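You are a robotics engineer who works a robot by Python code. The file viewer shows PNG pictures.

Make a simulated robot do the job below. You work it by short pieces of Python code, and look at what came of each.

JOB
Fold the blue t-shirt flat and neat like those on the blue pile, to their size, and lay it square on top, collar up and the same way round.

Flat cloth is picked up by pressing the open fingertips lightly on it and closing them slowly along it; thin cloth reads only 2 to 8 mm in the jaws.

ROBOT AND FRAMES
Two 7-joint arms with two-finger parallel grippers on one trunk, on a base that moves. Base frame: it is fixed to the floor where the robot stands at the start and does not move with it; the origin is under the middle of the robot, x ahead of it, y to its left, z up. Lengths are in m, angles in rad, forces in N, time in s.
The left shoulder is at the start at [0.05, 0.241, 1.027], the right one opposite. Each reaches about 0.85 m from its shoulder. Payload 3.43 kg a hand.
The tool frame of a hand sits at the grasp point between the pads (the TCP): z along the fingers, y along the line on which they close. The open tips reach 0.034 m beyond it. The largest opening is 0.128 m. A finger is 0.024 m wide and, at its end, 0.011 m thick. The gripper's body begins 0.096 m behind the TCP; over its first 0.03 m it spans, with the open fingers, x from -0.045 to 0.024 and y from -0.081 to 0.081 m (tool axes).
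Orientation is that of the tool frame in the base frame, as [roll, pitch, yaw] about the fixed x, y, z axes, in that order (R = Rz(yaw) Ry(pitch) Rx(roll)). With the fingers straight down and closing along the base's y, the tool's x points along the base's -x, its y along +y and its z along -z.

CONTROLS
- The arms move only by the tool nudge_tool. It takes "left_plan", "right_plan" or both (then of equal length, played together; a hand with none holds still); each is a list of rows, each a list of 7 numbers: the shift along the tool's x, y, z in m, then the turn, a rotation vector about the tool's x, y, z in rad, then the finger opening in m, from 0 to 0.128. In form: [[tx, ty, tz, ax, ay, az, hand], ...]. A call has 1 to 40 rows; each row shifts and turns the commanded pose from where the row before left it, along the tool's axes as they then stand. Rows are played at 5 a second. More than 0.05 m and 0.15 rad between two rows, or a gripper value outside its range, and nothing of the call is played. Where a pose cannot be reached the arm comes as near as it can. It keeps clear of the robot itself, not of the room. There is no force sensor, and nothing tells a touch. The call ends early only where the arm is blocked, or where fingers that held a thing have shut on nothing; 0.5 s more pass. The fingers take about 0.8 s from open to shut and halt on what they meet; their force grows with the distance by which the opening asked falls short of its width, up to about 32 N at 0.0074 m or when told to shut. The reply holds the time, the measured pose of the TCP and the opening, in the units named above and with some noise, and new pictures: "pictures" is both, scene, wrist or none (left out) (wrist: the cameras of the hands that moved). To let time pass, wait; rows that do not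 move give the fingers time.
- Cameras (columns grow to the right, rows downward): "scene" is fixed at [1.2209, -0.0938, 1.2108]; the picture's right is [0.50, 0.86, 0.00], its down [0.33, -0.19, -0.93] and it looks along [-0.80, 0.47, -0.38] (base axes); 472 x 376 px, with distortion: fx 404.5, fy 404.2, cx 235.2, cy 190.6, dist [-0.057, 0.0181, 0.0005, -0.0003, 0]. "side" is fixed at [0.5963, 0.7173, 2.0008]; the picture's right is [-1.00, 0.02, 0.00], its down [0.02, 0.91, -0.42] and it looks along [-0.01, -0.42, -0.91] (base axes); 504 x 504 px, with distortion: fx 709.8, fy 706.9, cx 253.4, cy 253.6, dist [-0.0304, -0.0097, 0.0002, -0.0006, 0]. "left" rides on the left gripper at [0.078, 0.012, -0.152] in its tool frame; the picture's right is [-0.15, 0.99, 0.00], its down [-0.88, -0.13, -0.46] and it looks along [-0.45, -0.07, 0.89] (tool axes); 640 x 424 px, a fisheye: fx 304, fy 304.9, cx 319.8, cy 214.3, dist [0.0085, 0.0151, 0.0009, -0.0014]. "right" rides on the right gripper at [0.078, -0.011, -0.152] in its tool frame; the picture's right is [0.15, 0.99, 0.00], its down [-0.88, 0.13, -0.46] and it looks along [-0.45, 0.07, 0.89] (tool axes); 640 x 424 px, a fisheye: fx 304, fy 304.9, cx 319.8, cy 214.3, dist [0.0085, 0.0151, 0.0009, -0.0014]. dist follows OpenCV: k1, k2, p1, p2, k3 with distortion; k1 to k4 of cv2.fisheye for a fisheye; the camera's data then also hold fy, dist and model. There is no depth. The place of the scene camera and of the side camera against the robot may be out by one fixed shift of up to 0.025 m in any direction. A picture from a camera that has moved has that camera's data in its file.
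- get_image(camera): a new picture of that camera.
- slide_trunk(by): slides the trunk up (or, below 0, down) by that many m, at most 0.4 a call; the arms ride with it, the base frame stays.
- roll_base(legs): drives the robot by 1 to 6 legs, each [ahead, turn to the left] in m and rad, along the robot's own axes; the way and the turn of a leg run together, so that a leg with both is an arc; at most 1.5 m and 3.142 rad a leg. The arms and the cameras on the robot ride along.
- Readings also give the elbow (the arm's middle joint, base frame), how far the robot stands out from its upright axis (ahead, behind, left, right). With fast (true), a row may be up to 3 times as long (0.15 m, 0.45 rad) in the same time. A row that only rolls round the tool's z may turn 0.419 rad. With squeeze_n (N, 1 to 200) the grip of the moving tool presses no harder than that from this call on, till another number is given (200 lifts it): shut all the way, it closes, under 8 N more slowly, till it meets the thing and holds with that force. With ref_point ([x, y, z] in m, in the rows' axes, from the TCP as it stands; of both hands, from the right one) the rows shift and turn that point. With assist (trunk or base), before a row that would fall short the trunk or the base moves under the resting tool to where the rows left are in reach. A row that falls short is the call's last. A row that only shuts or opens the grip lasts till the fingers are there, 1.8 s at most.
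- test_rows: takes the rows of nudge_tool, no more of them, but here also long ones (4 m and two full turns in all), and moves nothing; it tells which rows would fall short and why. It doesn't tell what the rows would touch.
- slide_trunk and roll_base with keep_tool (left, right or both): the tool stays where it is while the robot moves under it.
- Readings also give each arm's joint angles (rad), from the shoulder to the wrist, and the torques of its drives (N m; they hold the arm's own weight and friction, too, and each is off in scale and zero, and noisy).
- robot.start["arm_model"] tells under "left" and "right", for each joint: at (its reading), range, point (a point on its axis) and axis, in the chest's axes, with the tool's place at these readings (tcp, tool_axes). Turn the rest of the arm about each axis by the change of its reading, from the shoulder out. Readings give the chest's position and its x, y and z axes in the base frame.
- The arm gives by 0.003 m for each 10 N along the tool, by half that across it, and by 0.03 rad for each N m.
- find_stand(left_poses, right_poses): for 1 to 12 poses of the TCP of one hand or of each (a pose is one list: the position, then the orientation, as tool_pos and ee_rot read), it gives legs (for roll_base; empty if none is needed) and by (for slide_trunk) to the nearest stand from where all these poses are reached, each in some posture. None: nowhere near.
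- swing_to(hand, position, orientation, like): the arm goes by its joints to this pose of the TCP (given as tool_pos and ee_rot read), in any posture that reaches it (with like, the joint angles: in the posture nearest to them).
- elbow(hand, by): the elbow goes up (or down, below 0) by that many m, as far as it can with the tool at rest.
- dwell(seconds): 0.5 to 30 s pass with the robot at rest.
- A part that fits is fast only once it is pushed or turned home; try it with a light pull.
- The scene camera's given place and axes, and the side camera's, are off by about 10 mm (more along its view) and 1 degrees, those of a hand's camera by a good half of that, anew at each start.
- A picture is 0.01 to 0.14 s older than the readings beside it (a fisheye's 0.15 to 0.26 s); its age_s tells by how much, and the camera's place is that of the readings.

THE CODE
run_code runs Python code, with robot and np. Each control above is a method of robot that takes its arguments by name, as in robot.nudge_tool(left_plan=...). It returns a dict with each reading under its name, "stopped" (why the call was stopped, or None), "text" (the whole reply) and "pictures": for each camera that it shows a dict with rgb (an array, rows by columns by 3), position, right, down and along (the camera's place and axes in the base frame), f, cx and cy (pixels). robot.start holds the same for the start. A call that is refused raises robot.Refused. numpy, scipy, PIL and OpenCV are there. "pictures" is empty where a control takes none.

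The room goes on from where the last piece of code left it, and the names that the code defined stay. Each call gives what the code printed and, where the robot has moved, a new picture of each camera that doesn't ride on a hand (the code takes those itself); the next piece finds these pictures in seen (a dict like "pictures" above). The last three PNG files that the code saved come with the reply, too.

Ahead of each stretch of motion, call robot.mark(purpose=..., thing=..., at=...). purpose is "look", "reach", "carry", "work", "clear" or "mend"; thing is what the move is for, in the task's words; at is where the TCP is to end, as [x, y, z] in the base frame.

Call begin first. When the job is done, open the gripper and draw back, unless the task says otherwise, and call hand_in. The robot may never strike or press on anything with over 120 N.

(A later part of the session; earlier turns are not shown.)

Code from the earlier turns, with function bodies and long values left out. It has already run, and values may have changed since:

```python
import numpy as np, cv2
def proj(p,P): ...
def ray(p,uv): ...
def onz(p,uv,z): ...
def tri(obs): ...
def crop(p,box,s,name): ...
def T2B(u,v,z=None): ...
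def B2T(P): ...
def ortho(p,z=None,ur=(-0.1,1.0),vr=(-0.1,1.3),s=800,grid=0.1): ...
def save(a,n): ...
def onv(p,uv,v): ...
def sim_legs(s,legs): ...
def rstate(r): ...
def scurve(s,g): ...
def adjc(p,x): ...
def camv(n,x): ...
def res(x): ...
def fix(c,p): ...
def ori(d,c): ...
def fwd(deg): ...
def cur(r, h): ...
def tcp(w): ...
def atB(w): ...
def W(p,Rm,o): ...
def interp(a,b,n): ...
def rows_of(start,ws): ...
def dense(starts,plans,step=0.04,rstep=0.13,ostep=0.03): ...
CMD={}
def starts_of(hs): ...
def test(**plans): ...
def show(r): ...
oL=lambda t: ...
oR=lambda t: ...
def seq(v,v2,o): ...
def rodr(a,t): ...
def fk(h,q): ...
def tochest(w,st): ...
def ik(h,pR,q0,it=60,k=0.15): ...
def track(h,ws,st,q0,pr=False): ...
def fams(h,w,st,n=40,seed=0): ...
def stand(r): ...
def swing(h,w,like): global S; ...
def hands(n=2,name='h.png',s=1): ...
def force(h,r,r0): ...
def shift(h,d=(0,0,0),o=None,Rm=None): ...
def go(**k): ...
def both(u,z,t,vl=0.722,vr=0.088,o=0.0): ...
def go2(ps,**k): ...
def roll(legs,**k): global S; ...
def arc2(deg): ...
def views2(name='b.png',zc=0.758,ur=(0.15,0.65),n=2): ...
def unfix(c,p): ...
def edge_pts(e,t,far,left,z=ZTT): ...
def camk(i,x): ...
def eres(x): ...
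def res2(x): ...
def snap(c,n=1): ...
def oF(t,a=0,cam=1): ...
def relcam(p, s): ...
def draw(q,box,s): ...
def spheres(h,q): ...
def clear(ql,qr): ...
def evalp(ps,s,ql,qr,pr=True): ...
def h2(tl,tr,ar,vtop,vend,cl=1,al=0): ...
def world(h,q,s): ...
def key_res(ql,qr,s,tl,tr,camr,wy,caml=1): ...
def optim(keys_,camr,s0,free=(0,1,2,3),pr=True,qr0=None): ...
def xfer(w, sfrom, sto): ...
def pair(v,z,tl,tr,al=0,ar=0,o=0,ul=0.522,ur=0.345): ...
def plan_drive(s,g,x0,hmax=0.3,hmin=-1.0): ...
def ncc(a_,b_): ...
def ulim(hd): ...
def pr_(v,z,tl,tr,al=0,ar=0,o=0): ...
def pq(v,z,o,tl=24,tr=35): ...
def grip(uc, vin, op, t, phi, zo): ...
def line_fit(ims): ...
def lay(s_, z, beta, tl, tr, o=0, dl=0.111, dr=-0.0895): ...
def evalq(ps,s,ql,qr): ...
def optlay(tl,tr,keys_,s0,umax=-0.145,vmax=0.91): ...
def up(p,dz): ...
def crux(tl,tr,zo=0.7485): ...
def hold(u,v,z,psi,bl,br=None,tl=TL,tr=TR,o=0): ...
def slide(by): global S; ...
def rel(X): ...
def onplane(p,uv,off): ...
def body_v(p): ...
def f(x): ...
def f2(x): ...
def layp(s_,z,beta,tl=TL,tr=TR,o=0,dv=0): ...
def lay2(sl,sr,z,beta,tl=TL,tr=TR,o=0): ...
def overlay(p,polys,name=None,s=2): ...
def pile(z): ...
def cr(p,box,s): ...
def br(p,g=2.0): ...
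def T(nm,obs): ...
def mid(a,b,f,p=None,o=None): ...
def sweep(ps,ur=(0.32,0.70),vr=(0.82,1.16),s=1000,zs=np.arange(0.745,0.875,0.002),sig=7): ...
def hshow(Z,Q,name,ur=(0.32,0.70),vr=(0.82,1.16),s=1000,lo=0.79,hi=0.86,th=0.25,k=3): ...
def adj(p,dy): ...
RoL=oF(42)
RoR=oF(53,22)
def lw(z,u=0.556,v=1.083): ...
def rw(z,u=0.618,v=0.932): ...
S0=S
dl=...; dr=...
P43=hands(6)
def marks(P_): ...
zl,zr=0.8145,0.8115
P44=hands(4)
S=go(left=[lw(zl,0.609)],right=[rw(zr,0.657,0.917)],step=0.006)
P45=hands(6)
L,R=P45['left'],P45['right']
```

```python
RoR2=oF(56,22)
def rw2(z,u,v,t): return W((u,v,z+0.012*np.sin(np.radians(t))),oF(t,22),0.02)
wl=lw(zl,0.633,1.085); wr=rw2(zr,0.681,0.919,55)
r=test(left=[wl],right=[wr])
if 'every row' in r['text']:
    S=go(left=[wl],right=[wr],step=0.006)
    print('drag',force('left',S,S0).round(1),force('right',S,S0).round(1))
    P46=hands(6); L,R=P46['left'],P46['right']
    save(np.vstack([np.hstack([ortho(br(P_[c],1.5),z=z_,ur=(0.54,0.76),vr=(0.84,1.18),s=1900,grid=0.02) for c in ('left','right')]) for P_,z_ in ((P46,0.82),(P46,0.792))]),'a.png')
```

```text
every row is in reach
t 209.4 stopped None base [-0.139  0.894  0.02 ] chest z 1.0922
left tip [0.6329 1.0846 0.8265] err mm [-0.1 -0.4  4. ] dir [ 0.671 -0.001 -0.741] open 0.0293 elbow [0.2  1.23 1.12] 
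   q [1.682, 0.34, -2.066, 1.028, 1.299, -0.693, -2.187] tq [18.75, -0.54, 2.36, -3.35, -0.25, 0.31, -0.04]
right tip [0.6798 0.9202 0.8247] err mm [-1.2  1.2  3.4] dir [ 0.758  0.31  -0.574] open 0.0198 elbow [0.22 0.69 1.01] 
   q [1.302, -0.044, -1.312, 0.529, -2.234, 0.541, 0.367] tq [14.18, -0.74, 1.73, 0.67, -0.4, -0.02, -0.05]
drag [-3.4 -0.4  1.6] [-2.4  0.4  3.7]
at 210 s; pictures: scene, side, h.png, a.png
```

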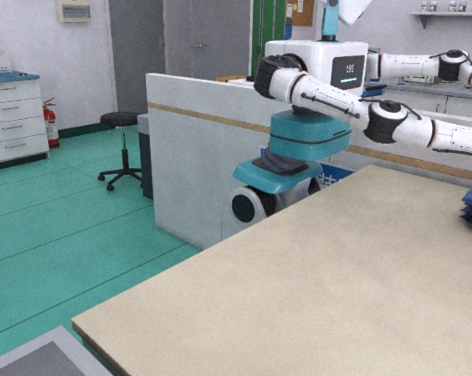

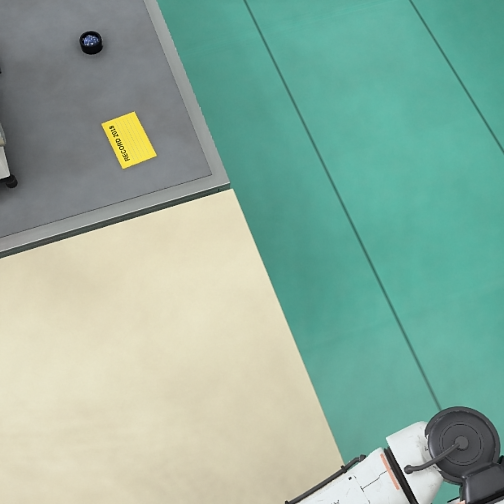

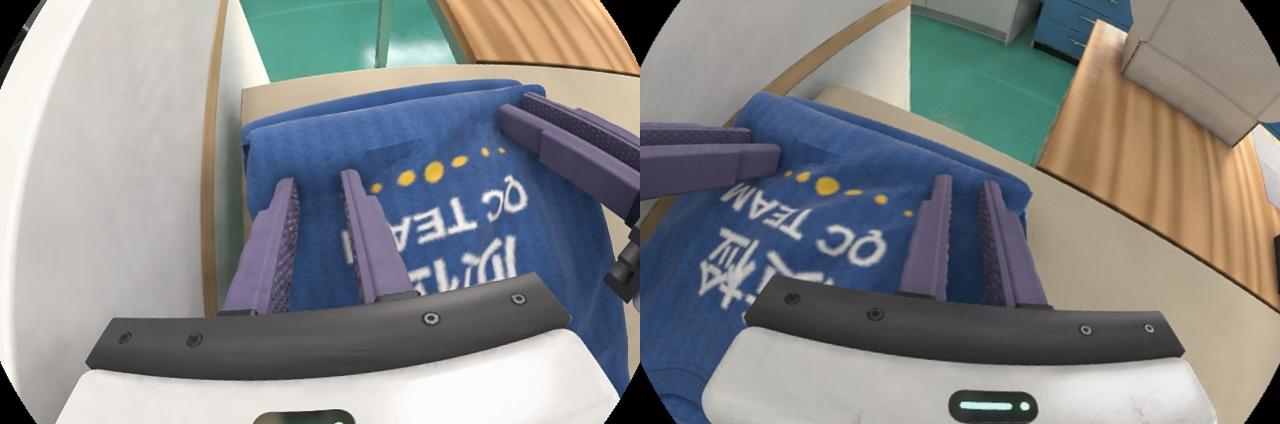

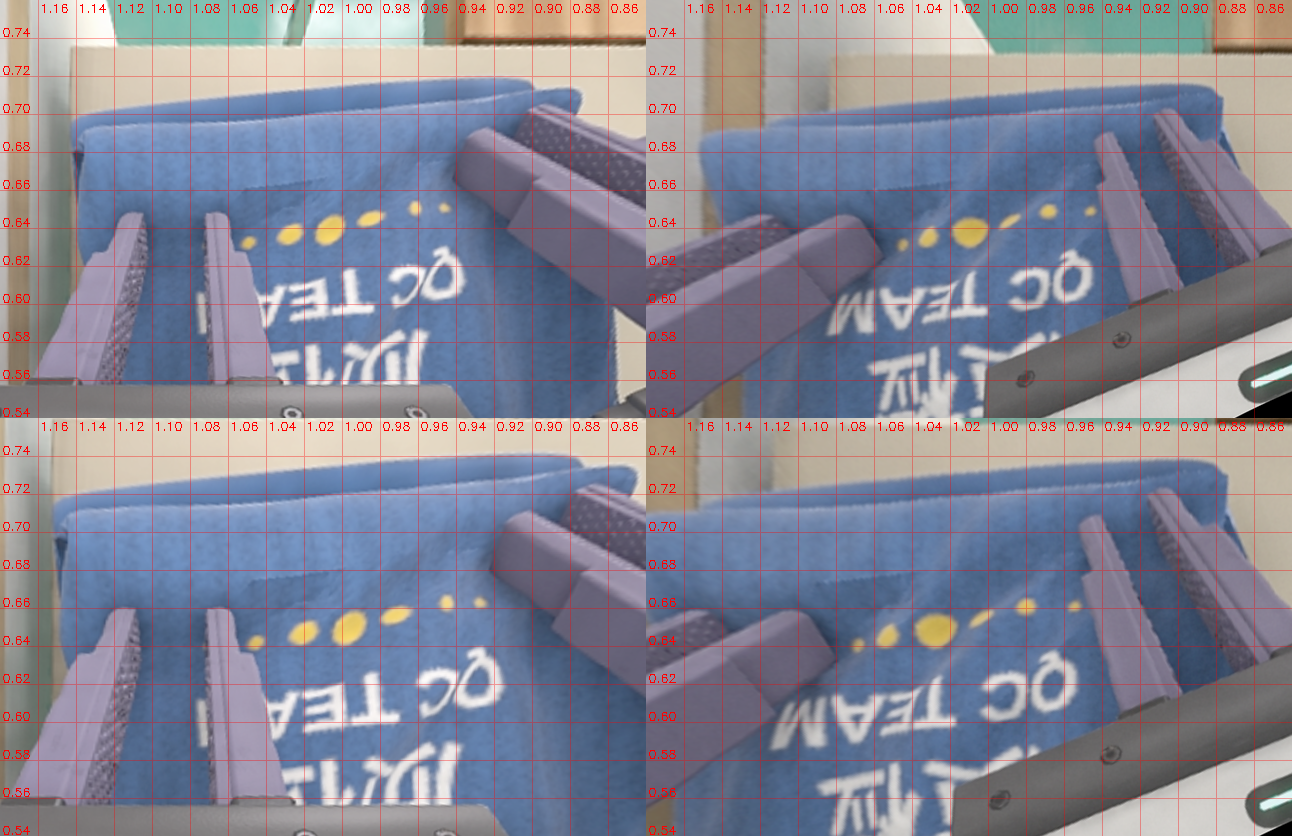

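```python
l0=shift('left',(-0.002,0,0.045)); r0=shift('right',(-0.002,-0.001,0.045))
l1=W((0.47,1.075,0.94),oF(30),0.05); r1=W((0.45,0.875,0.925),oF(30,10),0.03)
evalq([(l0,r0),(mid(l0,l1,.5),mid(r0,r1,.5)),(l1,r1)],stand(S),np.array(S['left_joint angles']),np.array(S['right_joint angles']))
r=test(left=[l0,l1],right=[r0,r1])
if 'every row' in r['text']:
    robot.mark(purpose='reach',thing='blue t-shirt',at=atB(r1))
    S=go(left=[l0,l1],right=[r0,r1],step=0.022)
    P47=hands(14); L,R=P47['left'],P47['right']
    save(np.hstack([ortho(br(L,1.5),z=0.82,ur=(0.3,0.8),vr=(0.8,1.2),s=1600,grid=0.05),ortho(br(R,1.5),z=0.82,ur=(0.3,0.8),vr=(0.8,1.2),s=1600,grid=0.05)]),'a.png')
```

```text
L [0.63 1.08 0.87] e0.000 m0.72 q4 1.06 q7 -2.27 | R e0.000 m0.43 q4 0.65 q7 0.48 | clear 0.041
        left elbow [0.2  1.24 1.11] [ 1.7  0.4 -1.8  1.1  1.2 -0.9 -2.3] [ 1.4  0.  -1.5  0.6 -2.1  0.6  0.5]
   L [0.55 1.08 0.9 ] e0.000 m0.82 q4 1.42 q7 -2.18 | R e0.000 m0.67 q4 1.30 q7 0.93 | clear 0.037
        left elbow [0.17 1.29 1.14] [ 1.7  0.6 -1.7  1.4  1.2 -1.1 -2.2] [ 1.6  0.3 -1.6  1.3 -2.1  1.   0.9]
   L [0.47 1.08 0.94] e0.000 m0.68 q4 1.66 q7 -2.11 | R e0.000 m0.64 q4 1.61 q7 1.14 | clear 0.039
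        left elbow [0.15 1.31 1.16] [ 1.8  0.7 -1.7  1.7  1.3 -1.3 -2.1] [ 1.8  0.4 -1.6  1.6 -1.9  1.4  1.1]
every row is in reach
t 213.2 stopped None base [-0.139  0.894  0.02 ] chest z 1.0914
left tip [0.4708 1.0758 0.9405] err mm [0.8 0.8 0.5] dir [ 0.506  0.002 -0.862] open 0.0501 elbow [0.14 1.3  1.22] 
   q [2.087, 0.607, -2.018, 1.677, 1.511, -1.114, -2.073] tq [16.28, -1.6, 4.13, -3.93, -0.41, 0.3, -0.12]
right tip [0.4501 0.8747 0.9241] err mm [ 0.1 -0.3 -0.9] dir [ 0.491  0.088 -0.867] open 0.0298 elbow [0.22 0.58 1.08] 
   q [1.499, 0.318, -1.267, 1.611, -2.096, 1.6, 1.047] tq [13.74, -1.24, 6.06, 0.04, -0.56, -0.22, -0.14]
at 213 s; pictures: scene, side, h.png, a.png
```

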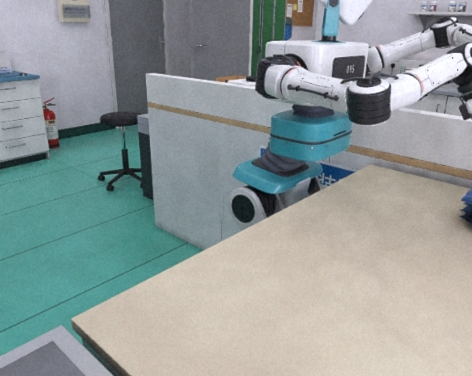

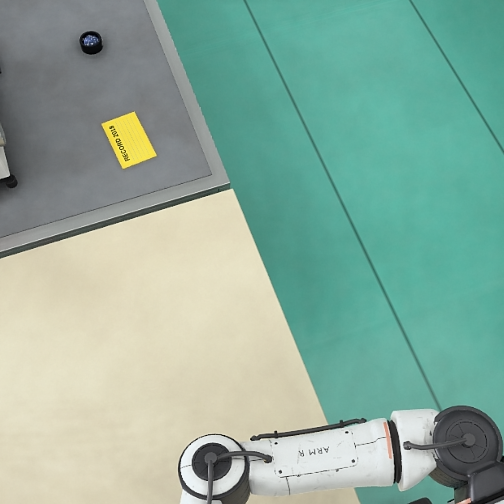

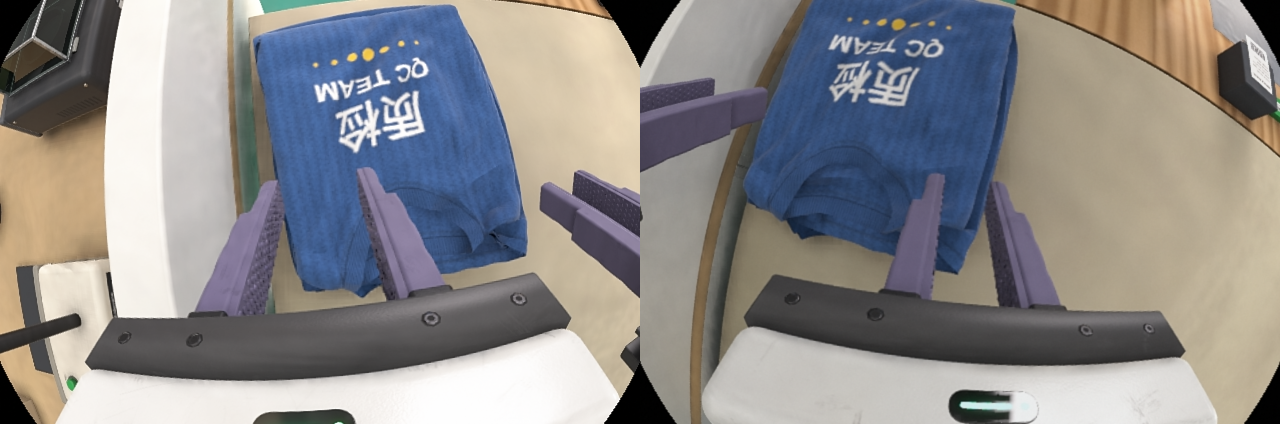

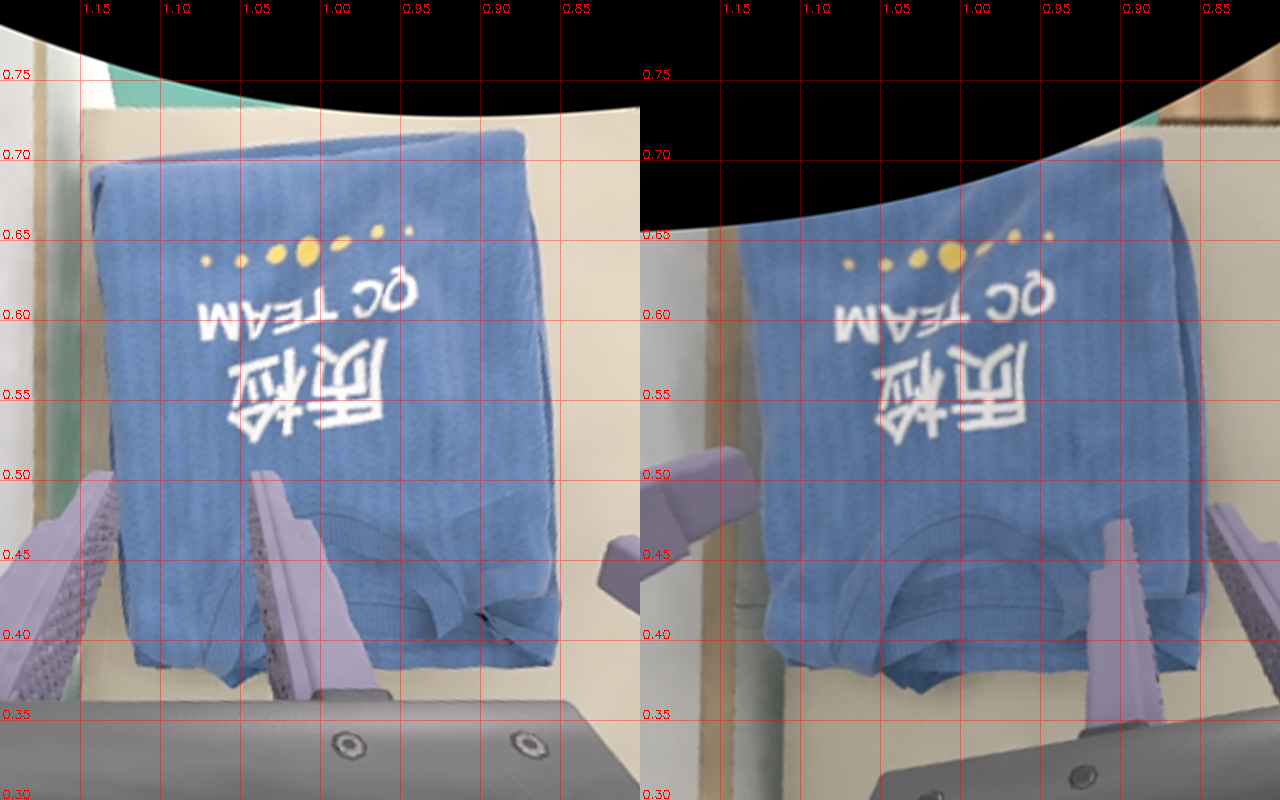

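```python
crop(br(L,1.5),(240,0,545,305),4,'b.png'); crop(br(R,1.7),(95,0,385,285),4,'c.png')
best=None
for du in (-0.004,-0.003,-0.002,-0.001,0,0.001):
    Lq=dict(L); Lq['position']=L['position']+ (T2B(du,0,0)-T2B(0,0,0))
    Z,Q=sweep([Lq,R],ur=(0.35,0.73),vr=(0.83,1.16),zs=np.arange(0.785,0.866,0.002),sig=6)
    sc_=np.mean(Q[70:260,60:260]); print(du,sc_)
    if best is None or sc_>best[0]: best=(sc_,Z,Q,Lq)
hshow(best[1],best[2],'a.png',ur=(0.35,0.73),vr=(0.83,1.16),th=0.35); Lq=best[3]
```

```text
-0.004 0.593522
-0.003 0.6695374
-0.002 0.722131
-0.001 0.70437014
0 0.6128133
0.001 0.5236405
at 213 s; pictures: b.png, c.png, a.png
```

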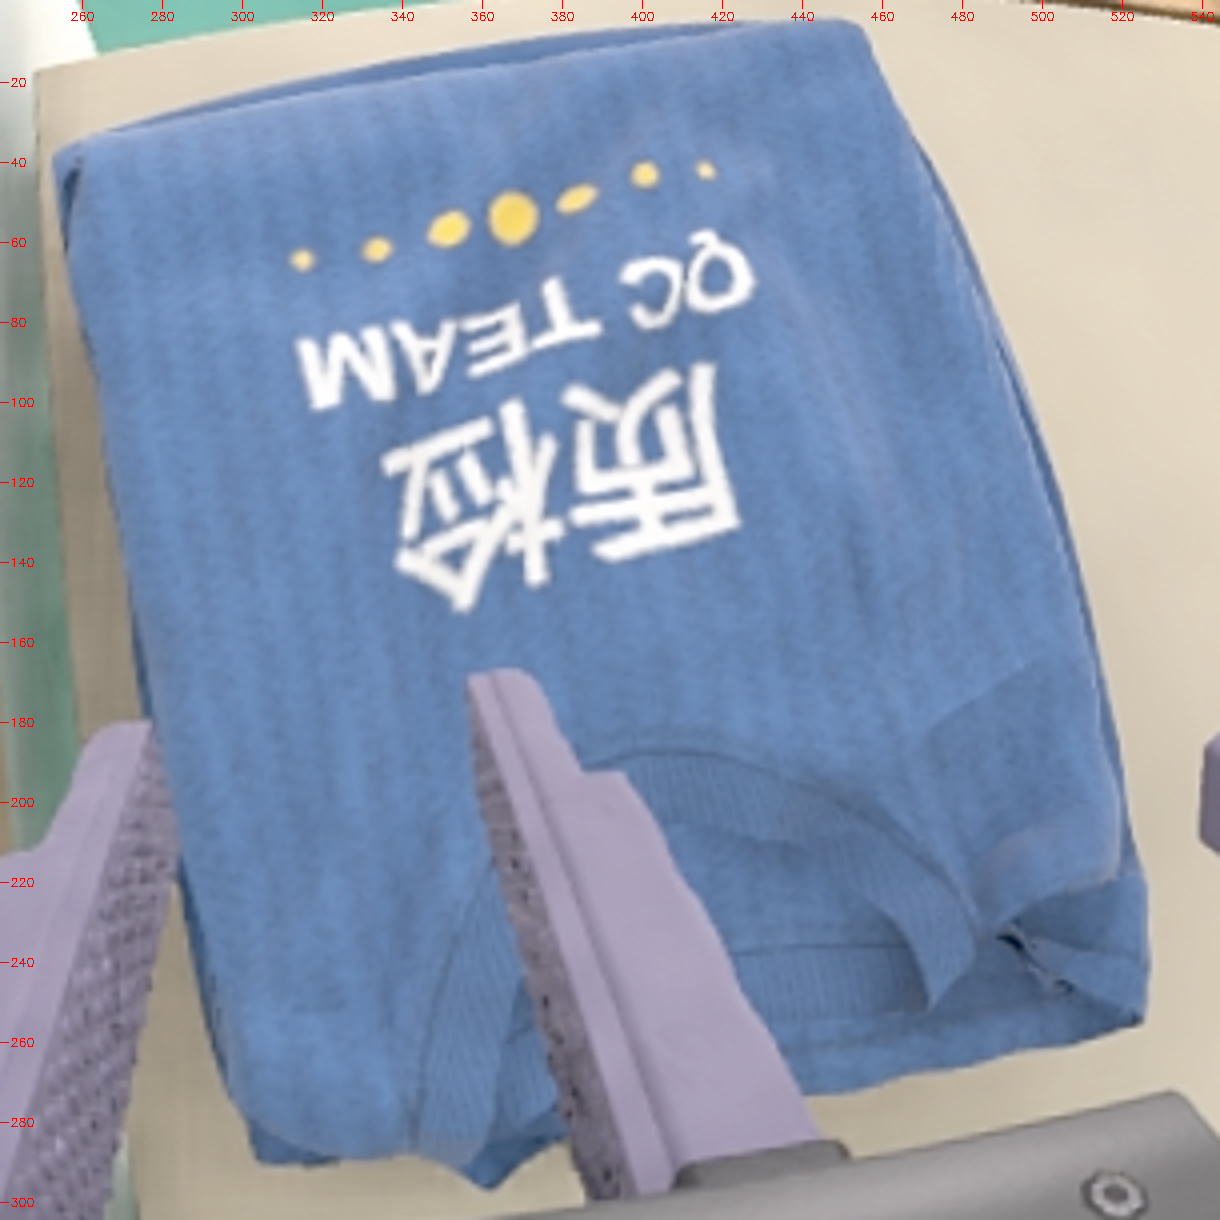

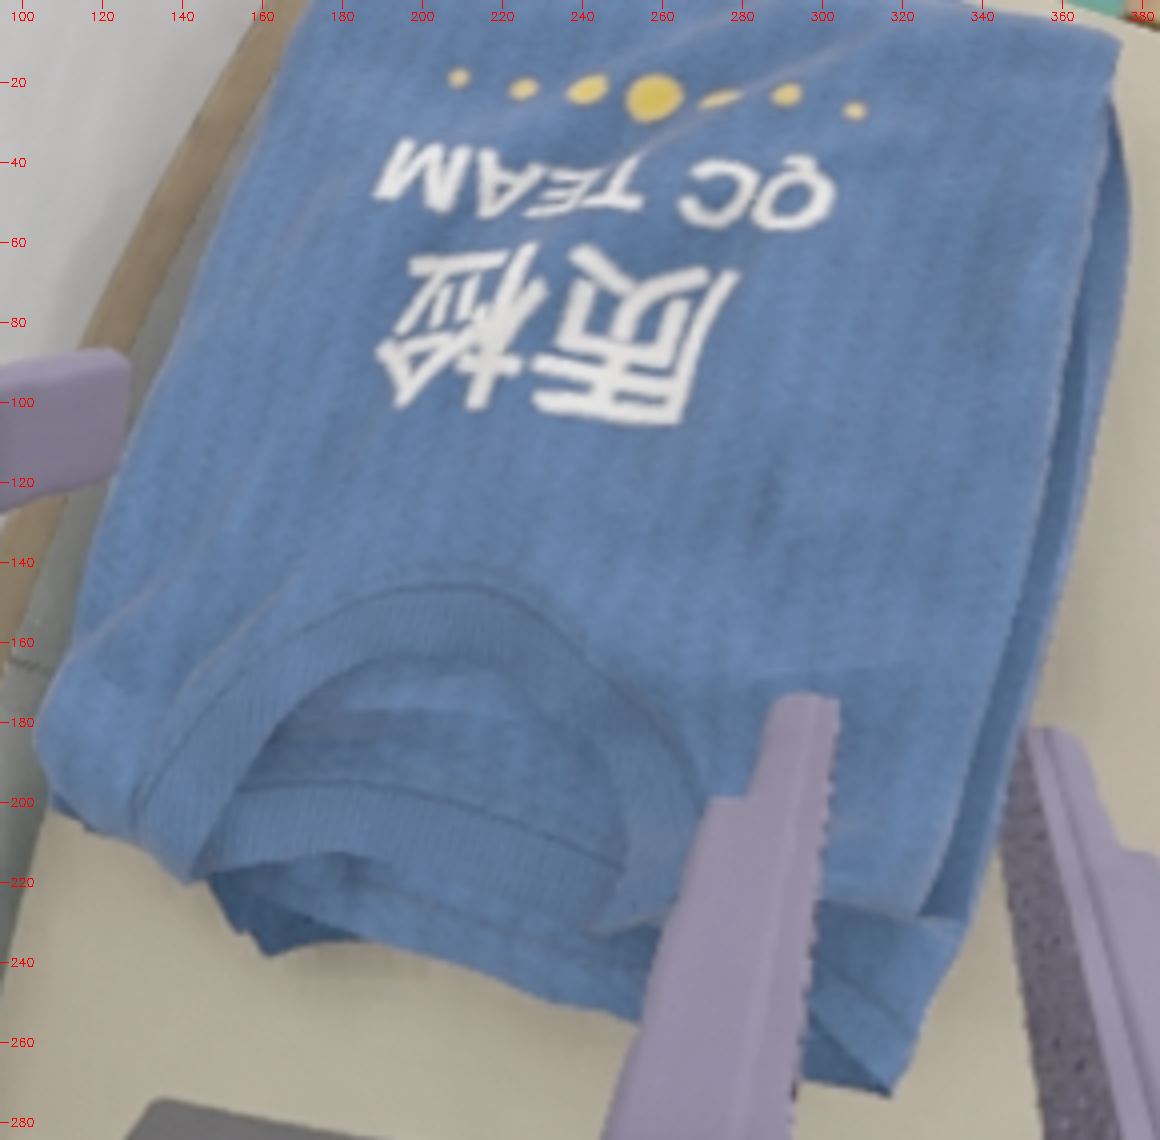

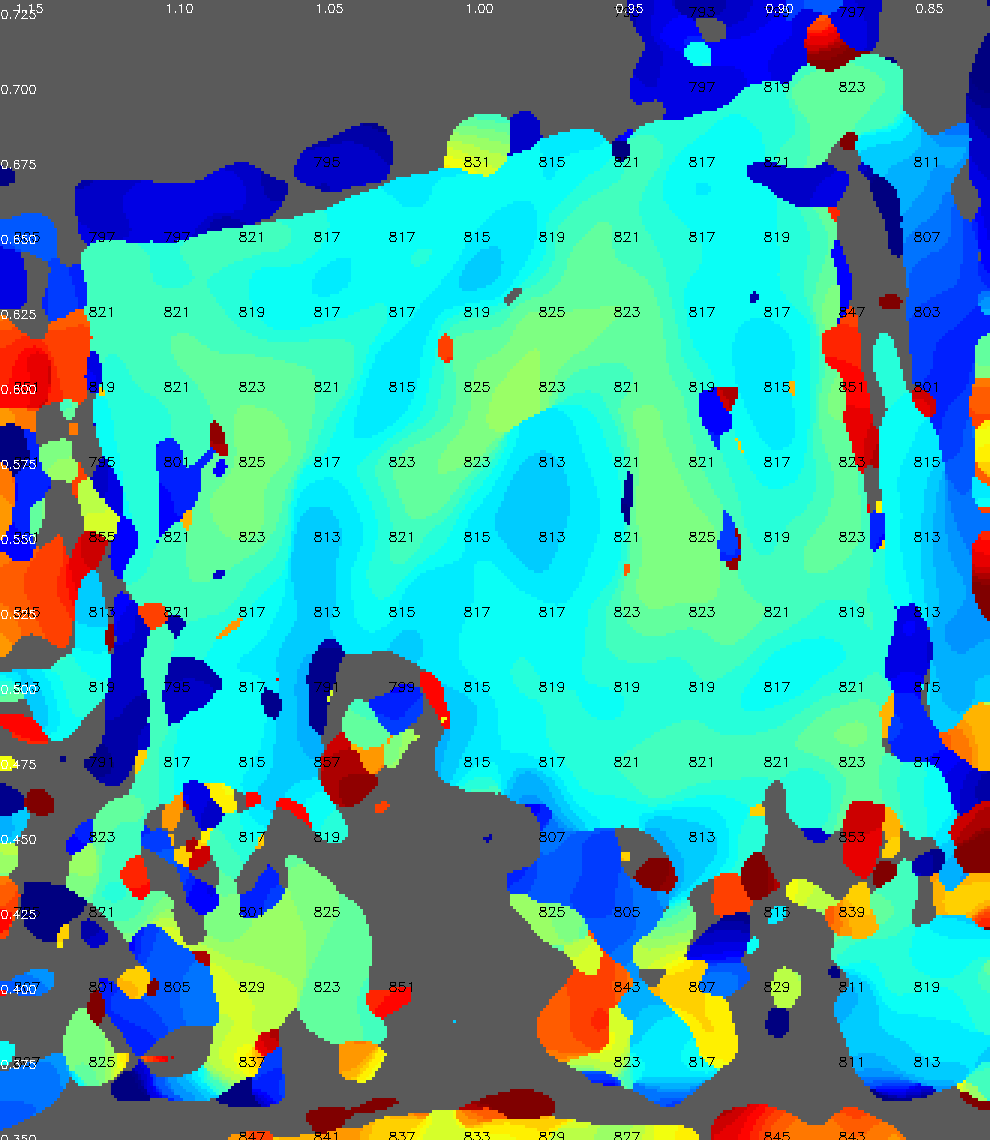

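```python
for nm,a,b in [('collarR tip',(472,252),(243,232.5)),('collarL tip',(358,293),(142,220)),('L seam',(343,284),(127,205)),('hem R',(525,255),(317,273)),('hem R side',(525,220),(336,231)),('shoulderR',(518.5,219),(324,229)),('hem L',(304,290),(108,200)),('far R',(454,7),(374,10)),('pile tipL',(361.5,297),(162,238)),('dot',(367.5,54),(258,24))]:
    T(nm,[(Lq,a),(R,b)])
save(np.hstack([cr(br(L,1.7),(440,170,540,280),8),cr(br(R,1.9),(220,170,345,280),8)]),'a.png')
save(np.hstack([cr(br(L,1.7),(280,220,390,305),7),cr(br(R,1.9),(95,160,205,245),7)]),'b.png')
sc=snap('scene',12); crop(br(sc,1.8),(432,180,472,240),14,'c.png')
```

```text
collarR tip [0.4011 0.935  0.8383] [array([-0. , -0.7]), array([-0.3,  0.6])]
collarL tip [0.3748 1.0579 0.8147] [array([ 0. , -2.7]), array([-1.1,  2.3])]
L seam [0.3882 1.0726 0.831 ] [array([ 0. , -1.5]), array([-0.6,  1.2])]
hem R [0.3816 0.8524 0.8142] [array([-0. , -0.1]), array([-0. ,  0.1])]
hem R side [0.4262 0.8463 0.8137] [array([ 0., -3.]), array([-1.5,  3.1])]
shoulderR [0.4267 0.8591 0.8181] [array([-0. , -1.2]), array([-0.5,  1.2])]
hem L [0.3829 1.1163 0.8086] [array([ 0.1, -1.8]), array([-0.7,  1.5])]
far R [0.711  0.8753 0.8211] [array([-0. ,  0.2]), array([ 0.1, -0.2])]
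pile tipL [0.3549 1.0527 0.7567] [array([ 0., -1.]), array([-0.4,  0.9])]
dot [0.6442 1.0072 0.8147] [array([0. , 0.1]), array([ 0. , -0.2])]
at 213 s; pictures: a.png, b.png, c.png
```

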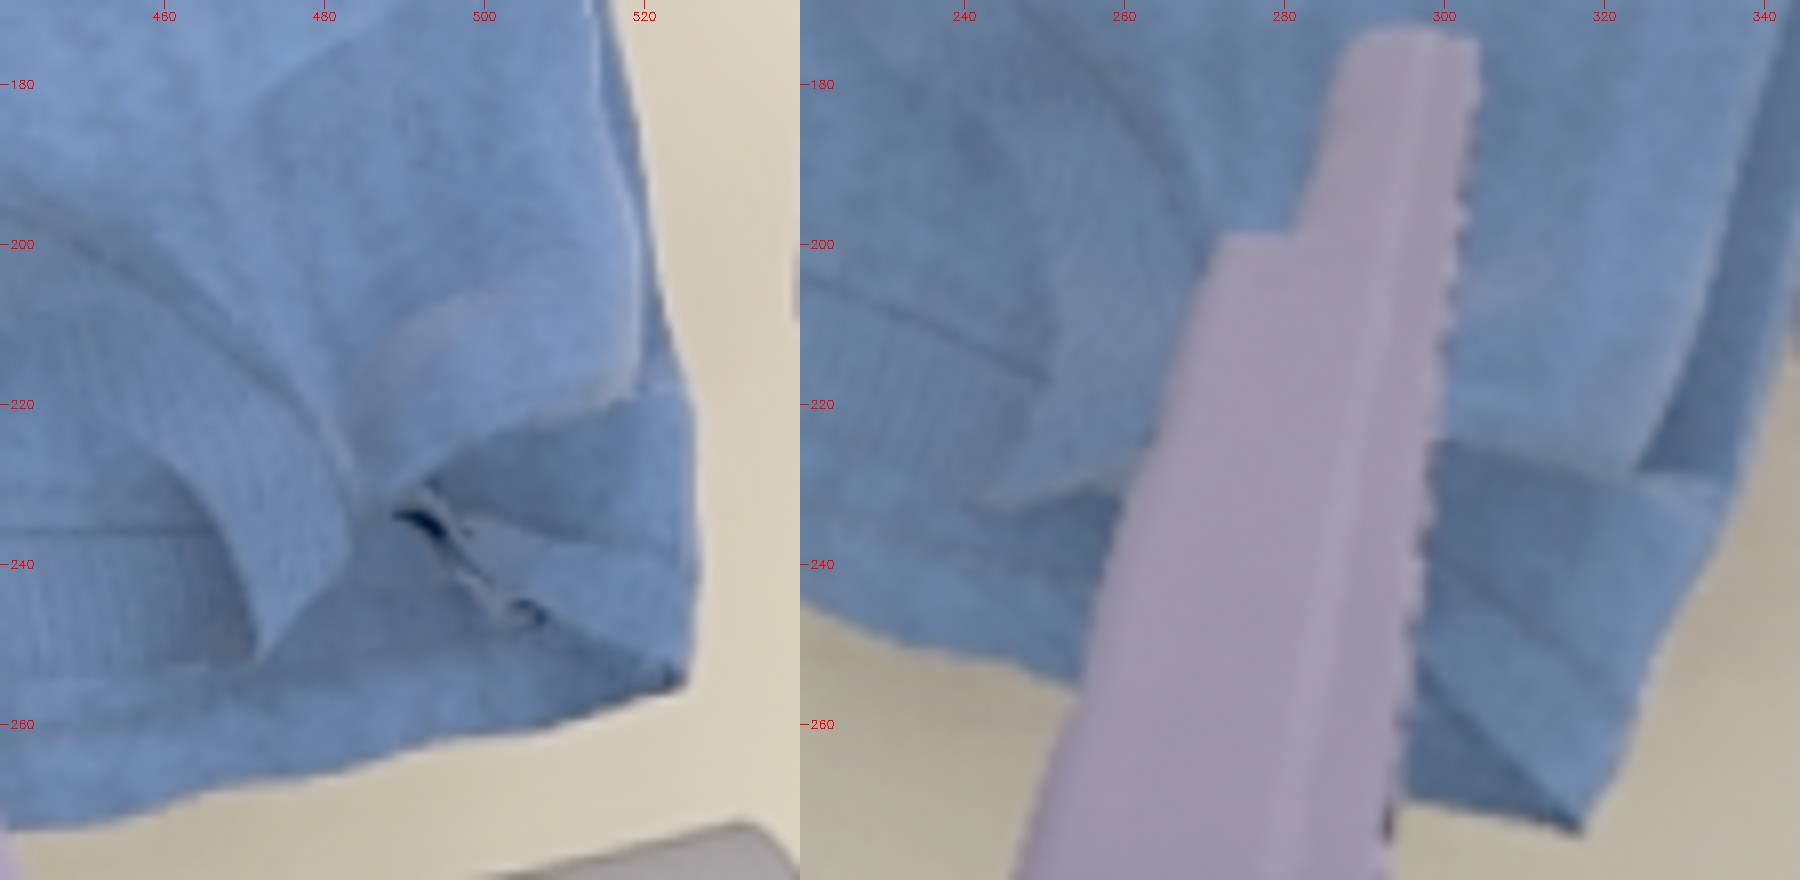

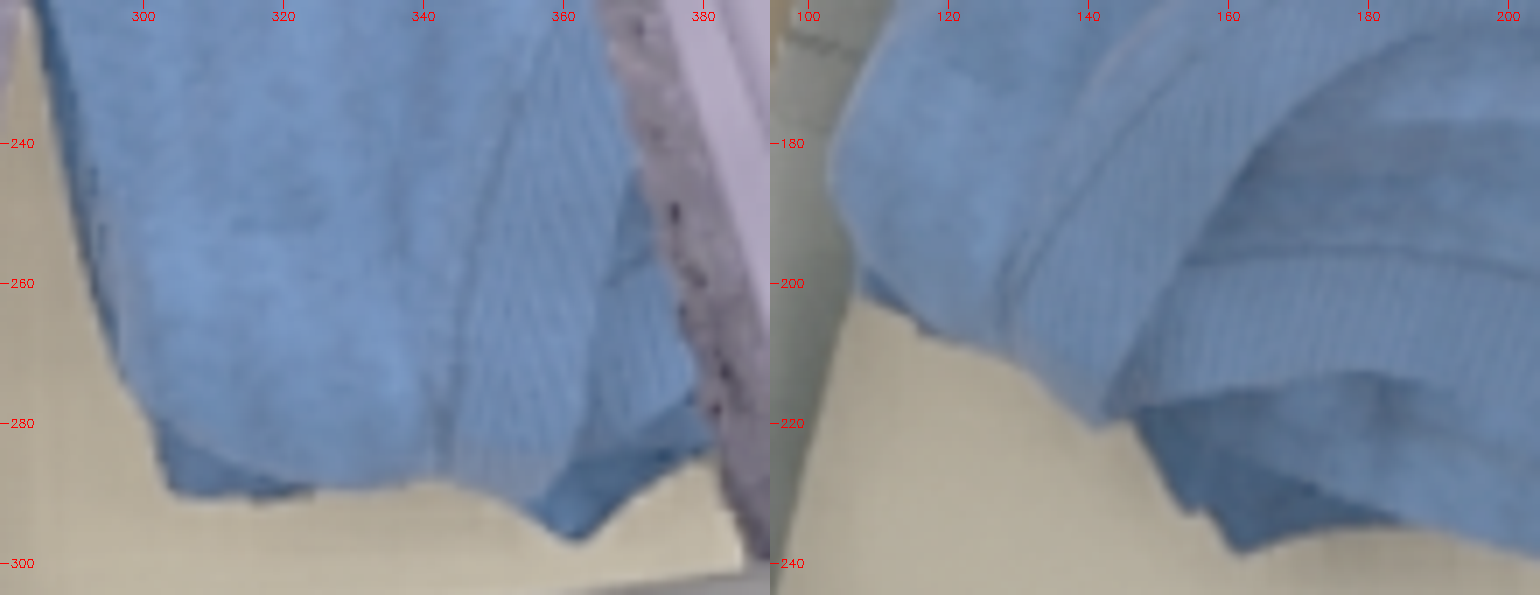

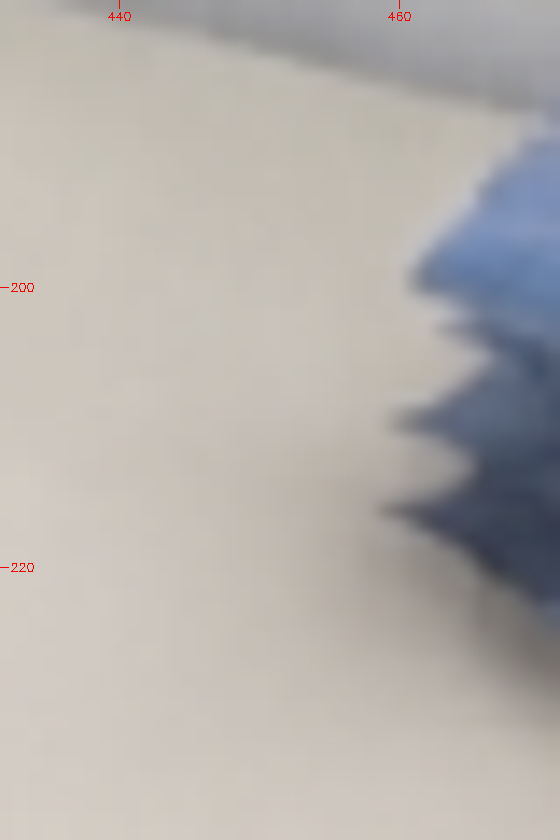

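```python
def edgeW(u,v,z,t,a,o):
    tr_,ar=np.radians(t),np.radians(a)
    return W((u+0.012*np.cos(tr_)*np.cos(ar),v+0.012*np.cos(tr_)*np.sin(ar),z+0.012*np.sin(tr_)),oF(t,a),o)
pl=lambda u,z: edgeW(u,1.076,z,20,0,0.03)
pr=lambda u,v,z: edgeW(u,v,z,28,25,0.034)
seq=[(pl(0.415,0.86),pr(0.441,0.909,0.852)),(pl(0.405,0.828),pr(0.427,0.907,0.82)),(pl(0.402,0.818),pr(0.419,0.905,0.8125))]
evalq(seq,stand(S),np.array(S['left_joint angles']),np.array(S['right_joint angles']))
r=test(left=[p[0] for p in seq],right=[p[1] for p in seq])
if 'every row' in r['text']:
    robot.mark(purpose='work',thing='blue t-shirt',at=atB(seq[-1][1]))
    S=go2(seq[:2],step=0.018); S0=S
    S=go2(seq[2:],step=0.006)
    print(force('left',S,S0).round(1),force('right',S,S0).round(1))
    P48=hands(6)
```

```text
L [0.43 1.08 0.86] e0.000 m0.71 q4 1.70 q7 -2.08 | R e0.000 m0.68 q4 1.53 q7 0.83 | clear 0.020
        left elbow [0.15 1.31 1.16] [ 1.8  0.7 -1.9  1.7  1.5 -1.2 -2.1] [ 1.5  0.3 -1.5  1.5 -2.   1.3  0.8]
   L [0.42 1.08 0.83] e0.000 m0.74 q4 1.75 q7 -2.04 | R e0.000 m0.74 q4 1.59 q7 0.91 | clear 0.023
        left elbow [0.15 1.32 1.12] [ 1.7  0.7 -1.8  1.8  1.4 -1.3 -2. ] [ 1.5  0.3 -1.6  1.6 -2.   1.2  0.9]
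   L [0.41 1.08 0.82] e0.000 m0.72 q4 1.76 q7 -2.04 | R e0.000 m0.75 q4 1.63 q7 0.95 | clear 0.026
        left elbow [0.15 1.32 1.11] [ 1.7  0.7 -1.7  1.8  1.3 -1.3 -2. ] [ 1.5  0.3 -1.6  1.6 -2.   1.2  1. ]
every row is in reach
t 215.7 stopped None base [-0.139  0.894  0.02 ] chest z 1.0918
left tip [0.4172 1.0758 0.8332] err mm [ 1.  -0.2  1.1] dir [ 0.344 -0.001 -0.939] open 0.03 elbow [0.15 1.31 1.18] 
   q [1.939, 0.623, -2.077, 1.758, 1.491, -1.073, -2.009] tq [16.9, -1.32, 3.9, -2.51, -0.23, 0.17, -0.07]
right tip [0.437  0.9112 0.8251] err mm [ 0.4 -0.3 -0.5] dir [ 0.422  0.199 -0.885] open 0.0328 elbow [0.21 0.58 1.03] 
   q [1.337, 0.314, -1.358, 1.592, -2.147, 1.377, 0.833] tq [13.41, -1.56, 5.55, 1.04, -0.31, -0.07, -0.08]
t 216.5 stopped None base [-0.139  0.894  0.02 ] chest z 1.092
left tip [0.4148 1.0762 0.824 ] err mm [1.5 0.2 1.9] dir [ 0.347 -0.001 -0.938] open 0.03 elbow [0.15 1.31 1.17] 
   q [1.923, 0.627, -2.086, 1.768, 1.464, -1.059, -1.99] tq [15.36, -0.46, 3.24, -1.29, -0.13, 0.08, 0.01]
right tip [0.431  0.9108 0.8212] err mm [2.4 1.3 3.1] dir [ 0.432  0.2   -0.879] open 0.0329 elbow [0.21 0.58 1.02] 
   q [1.325, 0.326, -1.365, 1.627, -2.169, 1.375, 0.857] tq [9.74, -0.66, 3.28, 1.36, 0.44, 0.46, -0.02]
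[ 2.8 -1.   1.2] [3.2 1.9 5.1]
at 216 s; pictures: scene, side, h.png
```

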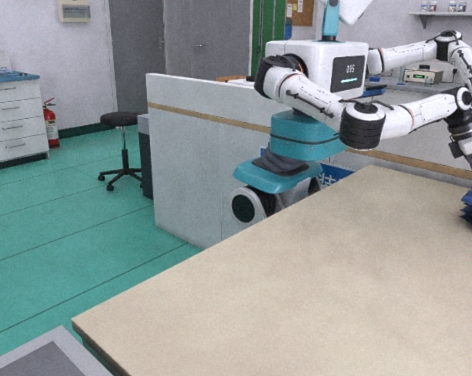

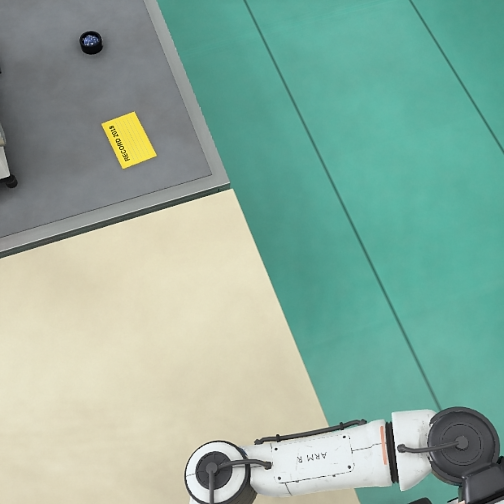

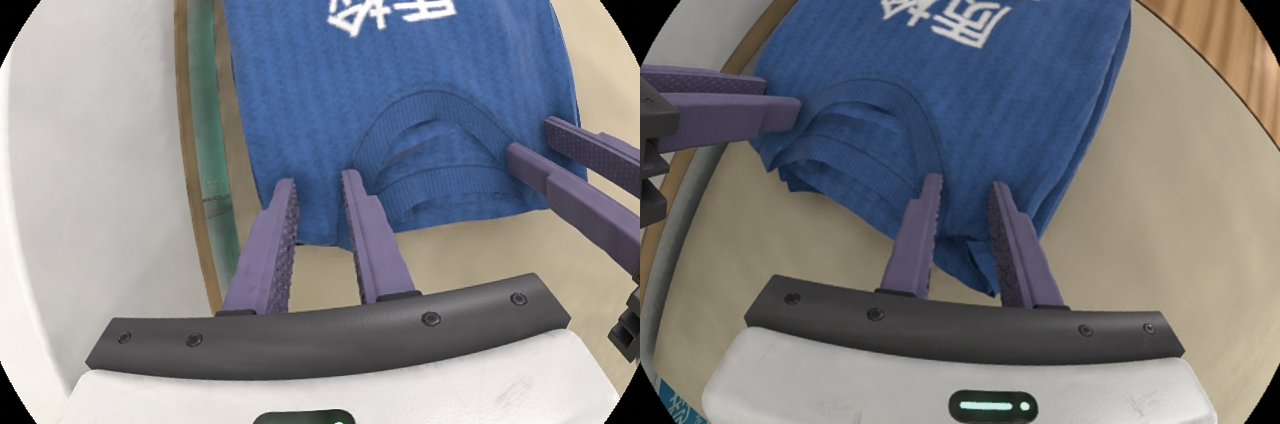

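```python
l0=shift('left',(0.001,0,0.035)); r0=shift('right',(0.002,0.001,0.035))
l1=W((0.44,1.075,0.96),oF(32),0.09); r1=W((0.42,0.85,0.96),oF(36,15),0.09)
evalq([(l0,r0),(mid(l0,l1,.5),mid(r0,r1,.5)),(l1,r1)],stand(S),np.array(S['left_joint angles']),np.array(S['right_joint angles']))
r=test(left=[l0,l1],right=[r0,r1])
if 'every row' in r['text']:
    robot.mark(purpose='clear',thing='blue t-shirt',at=atB(r1))
    S=go(left=[l0,l1],right=[r0,r1],step=0.02,ostep=0.02)
    P49=hands(14); L,R=P49['left'],P49['right']
    save(np.hstack([ortho(br(L,1.5),z=0.818,ur=(0.3,0.8),vr=(0.8,1.2),s=1600,grid=0.05),ortho(br(R,1.5),z=0.818,ur=(0.3,0.8),vr=(0.8,1.2),s=1600,grid=0.05)]),'a.png')
```

```text
L [0.41 1.08 0.86] e0.000 m0.71 q4 1.76 q7 -2.05 | R e0.000 m0.67 q4 1.63 q7 0.89 | clear 0.024
        left elbow [0.15 1.32 1.15] [ 1.8  0.7 -1.9  1.8  1.4 -1.2 -2. ] [ 1.5  0.3 -1.5  1.6 -2.   1.3  0.9]
   L [0.43 1.08 0.91] e0.000 m0.69 q4 1.80 q7 -2.03 | R e0.000 m0.66 q4 1.77 q7 1.04 | clear 0.051
        left elbow [0.14 1.33 1.16] [ 1.9  0.7 -1.7  1.8  1.4 -1.3 -2. ] [ 1.6  0.4 -1.5  1.8 -2.   1.3  1. ]
   L [0.44 1.08 0.96] e0.000 m0.65 q4 1.82 q7 -2.02 | R e0.000 m0.64 q4 1.88 q7 1.15 | clear 0.075
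        left elbow [0.14 1.33 1.17] [ 1.9  0.7 -1.7  1.8  1.3 -1.4 -2. ] [ 1.8  0.5 -1.5  1.9 -1.9  1.4  1.2]
every row is in reach
t 218.7 stopped None base [-0.139  0.894  0.02 ] chest z 1.0909
left tip [0.4413 1.0755 0.9608] err mm [1.3 0.5 0.8] dir [ 0.531  0.    -0.847] open 0.0894 elbow [0.12 1.32 1.23] 
   q [2.162, 0.667, -2.012, 1.819, 1.492, -1.148, -1.997] tq [15.27, -1.16, 3.75, -3.56, -0.63, 0.39, 0.01]
right tip [0.4201 0.8498 0.9595] err mm [ 0.1 -0.2 -0.5] dir [ 0.567  0.153 -0.809] open 0.0898 elbow [0.2  0.53 1.08] 
   q [1.506, 0.478, -1.211, 1.878, -2.093, 1.609, 1.045] tq [13.07, -1.04, 5.62, -0.39, -0.8, -0.2, -0.08]
at 219 s; pictures: scene, side, h.png, a.png
```

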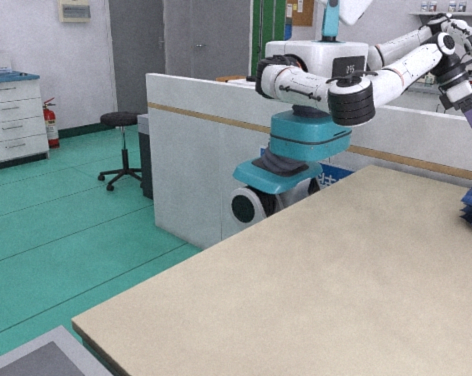

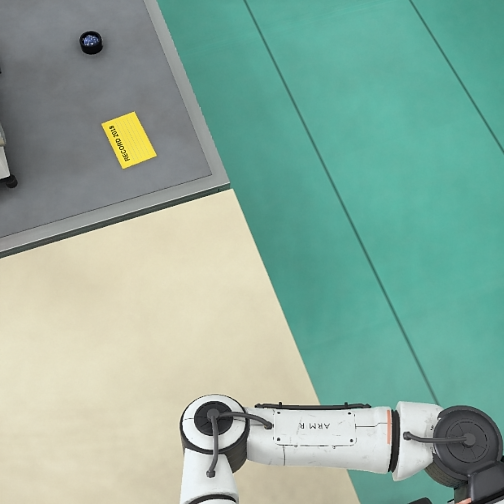

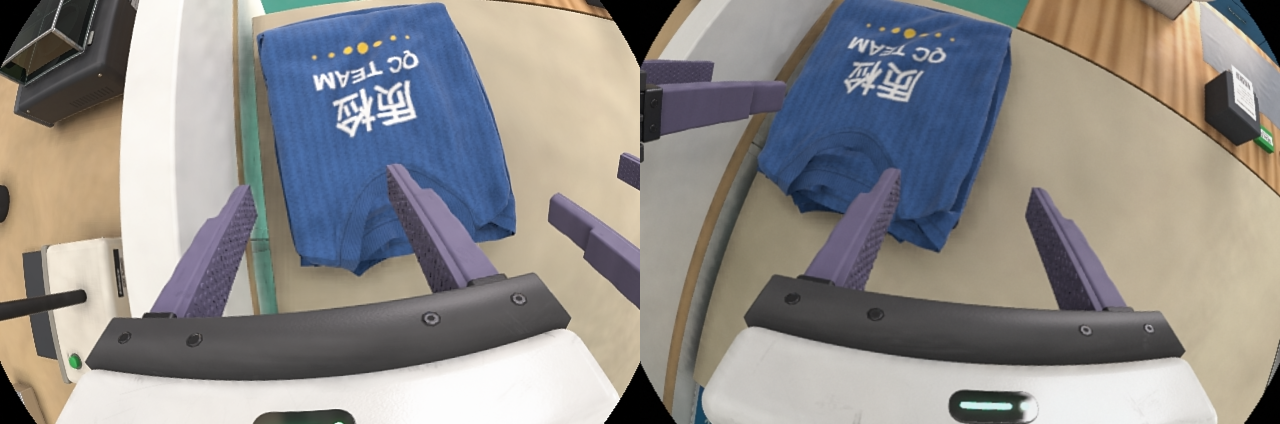

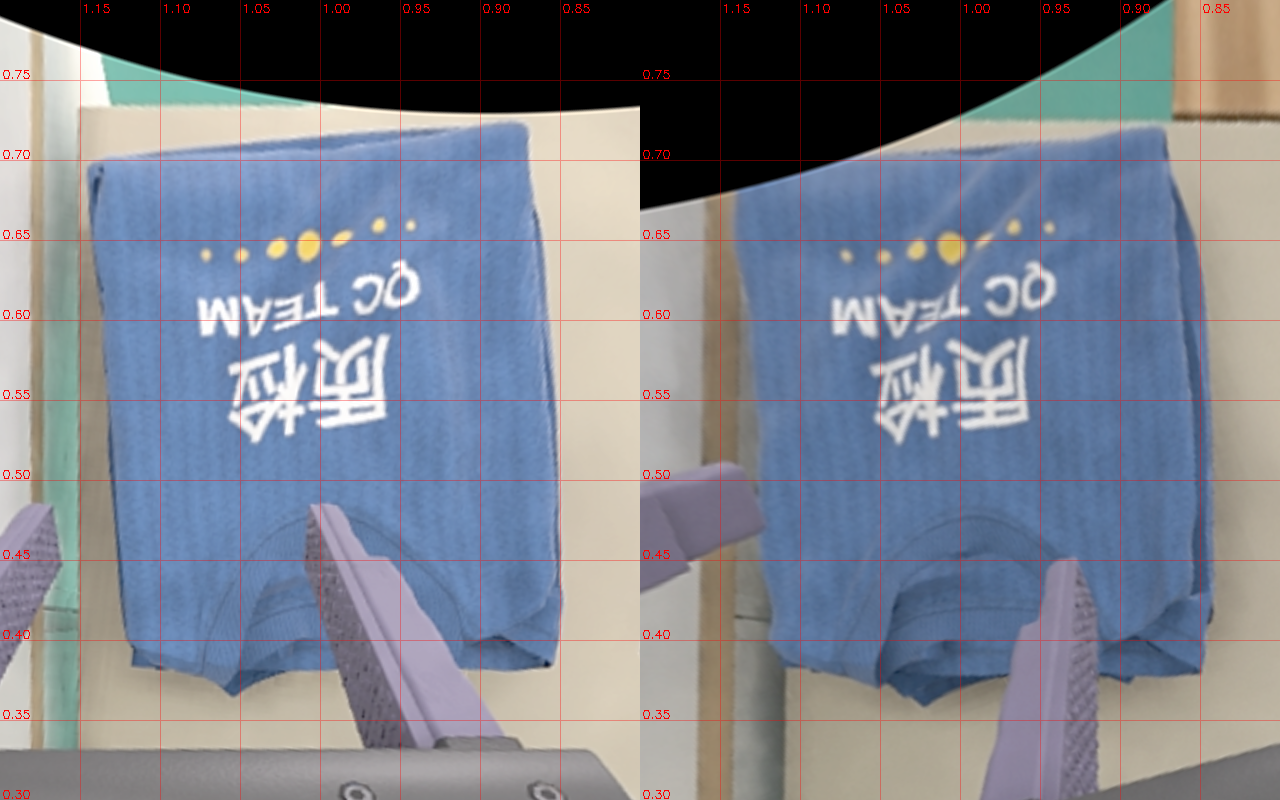

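```python
crop(br(L,1.5),(240,0,545,290),4,'b.png'); crop(br(R,1.7),(105,0,385,260),4,'c.png')
best=None
for du in (-0.004,-0.003,-0.002,-0.001,0,0.001):
    Lq=dict(L); Lq['position']=L['position']+ (T2B(du,0,0)-T2B(0,0,0))
    Z,Q=sweep([Lq,R],ur=(0.35,0.73),vr=(0.83,1.16),zs=np.arange(0.785,0.866,0.002),sig=6)
    sc_=np.mean(Q[70:260,60:260]); print(du,sc_)
    if best is None or sc_>best[0]: best=(sc_,Z,Q,Lq)
hshow(best[1],best[2],'a.png',ur=(0.35,0.73),vr=(0.83,1.16),th=0.4); Lq=best[3]
```

```text
-0.004 0.5433935
-0.003 0.6096813
-0.002 0.698026
-0.001 0.75095344
0 0.72359324
0.001 0.63089997
at 219 s; pictures: b.png, c.png, a.png
```

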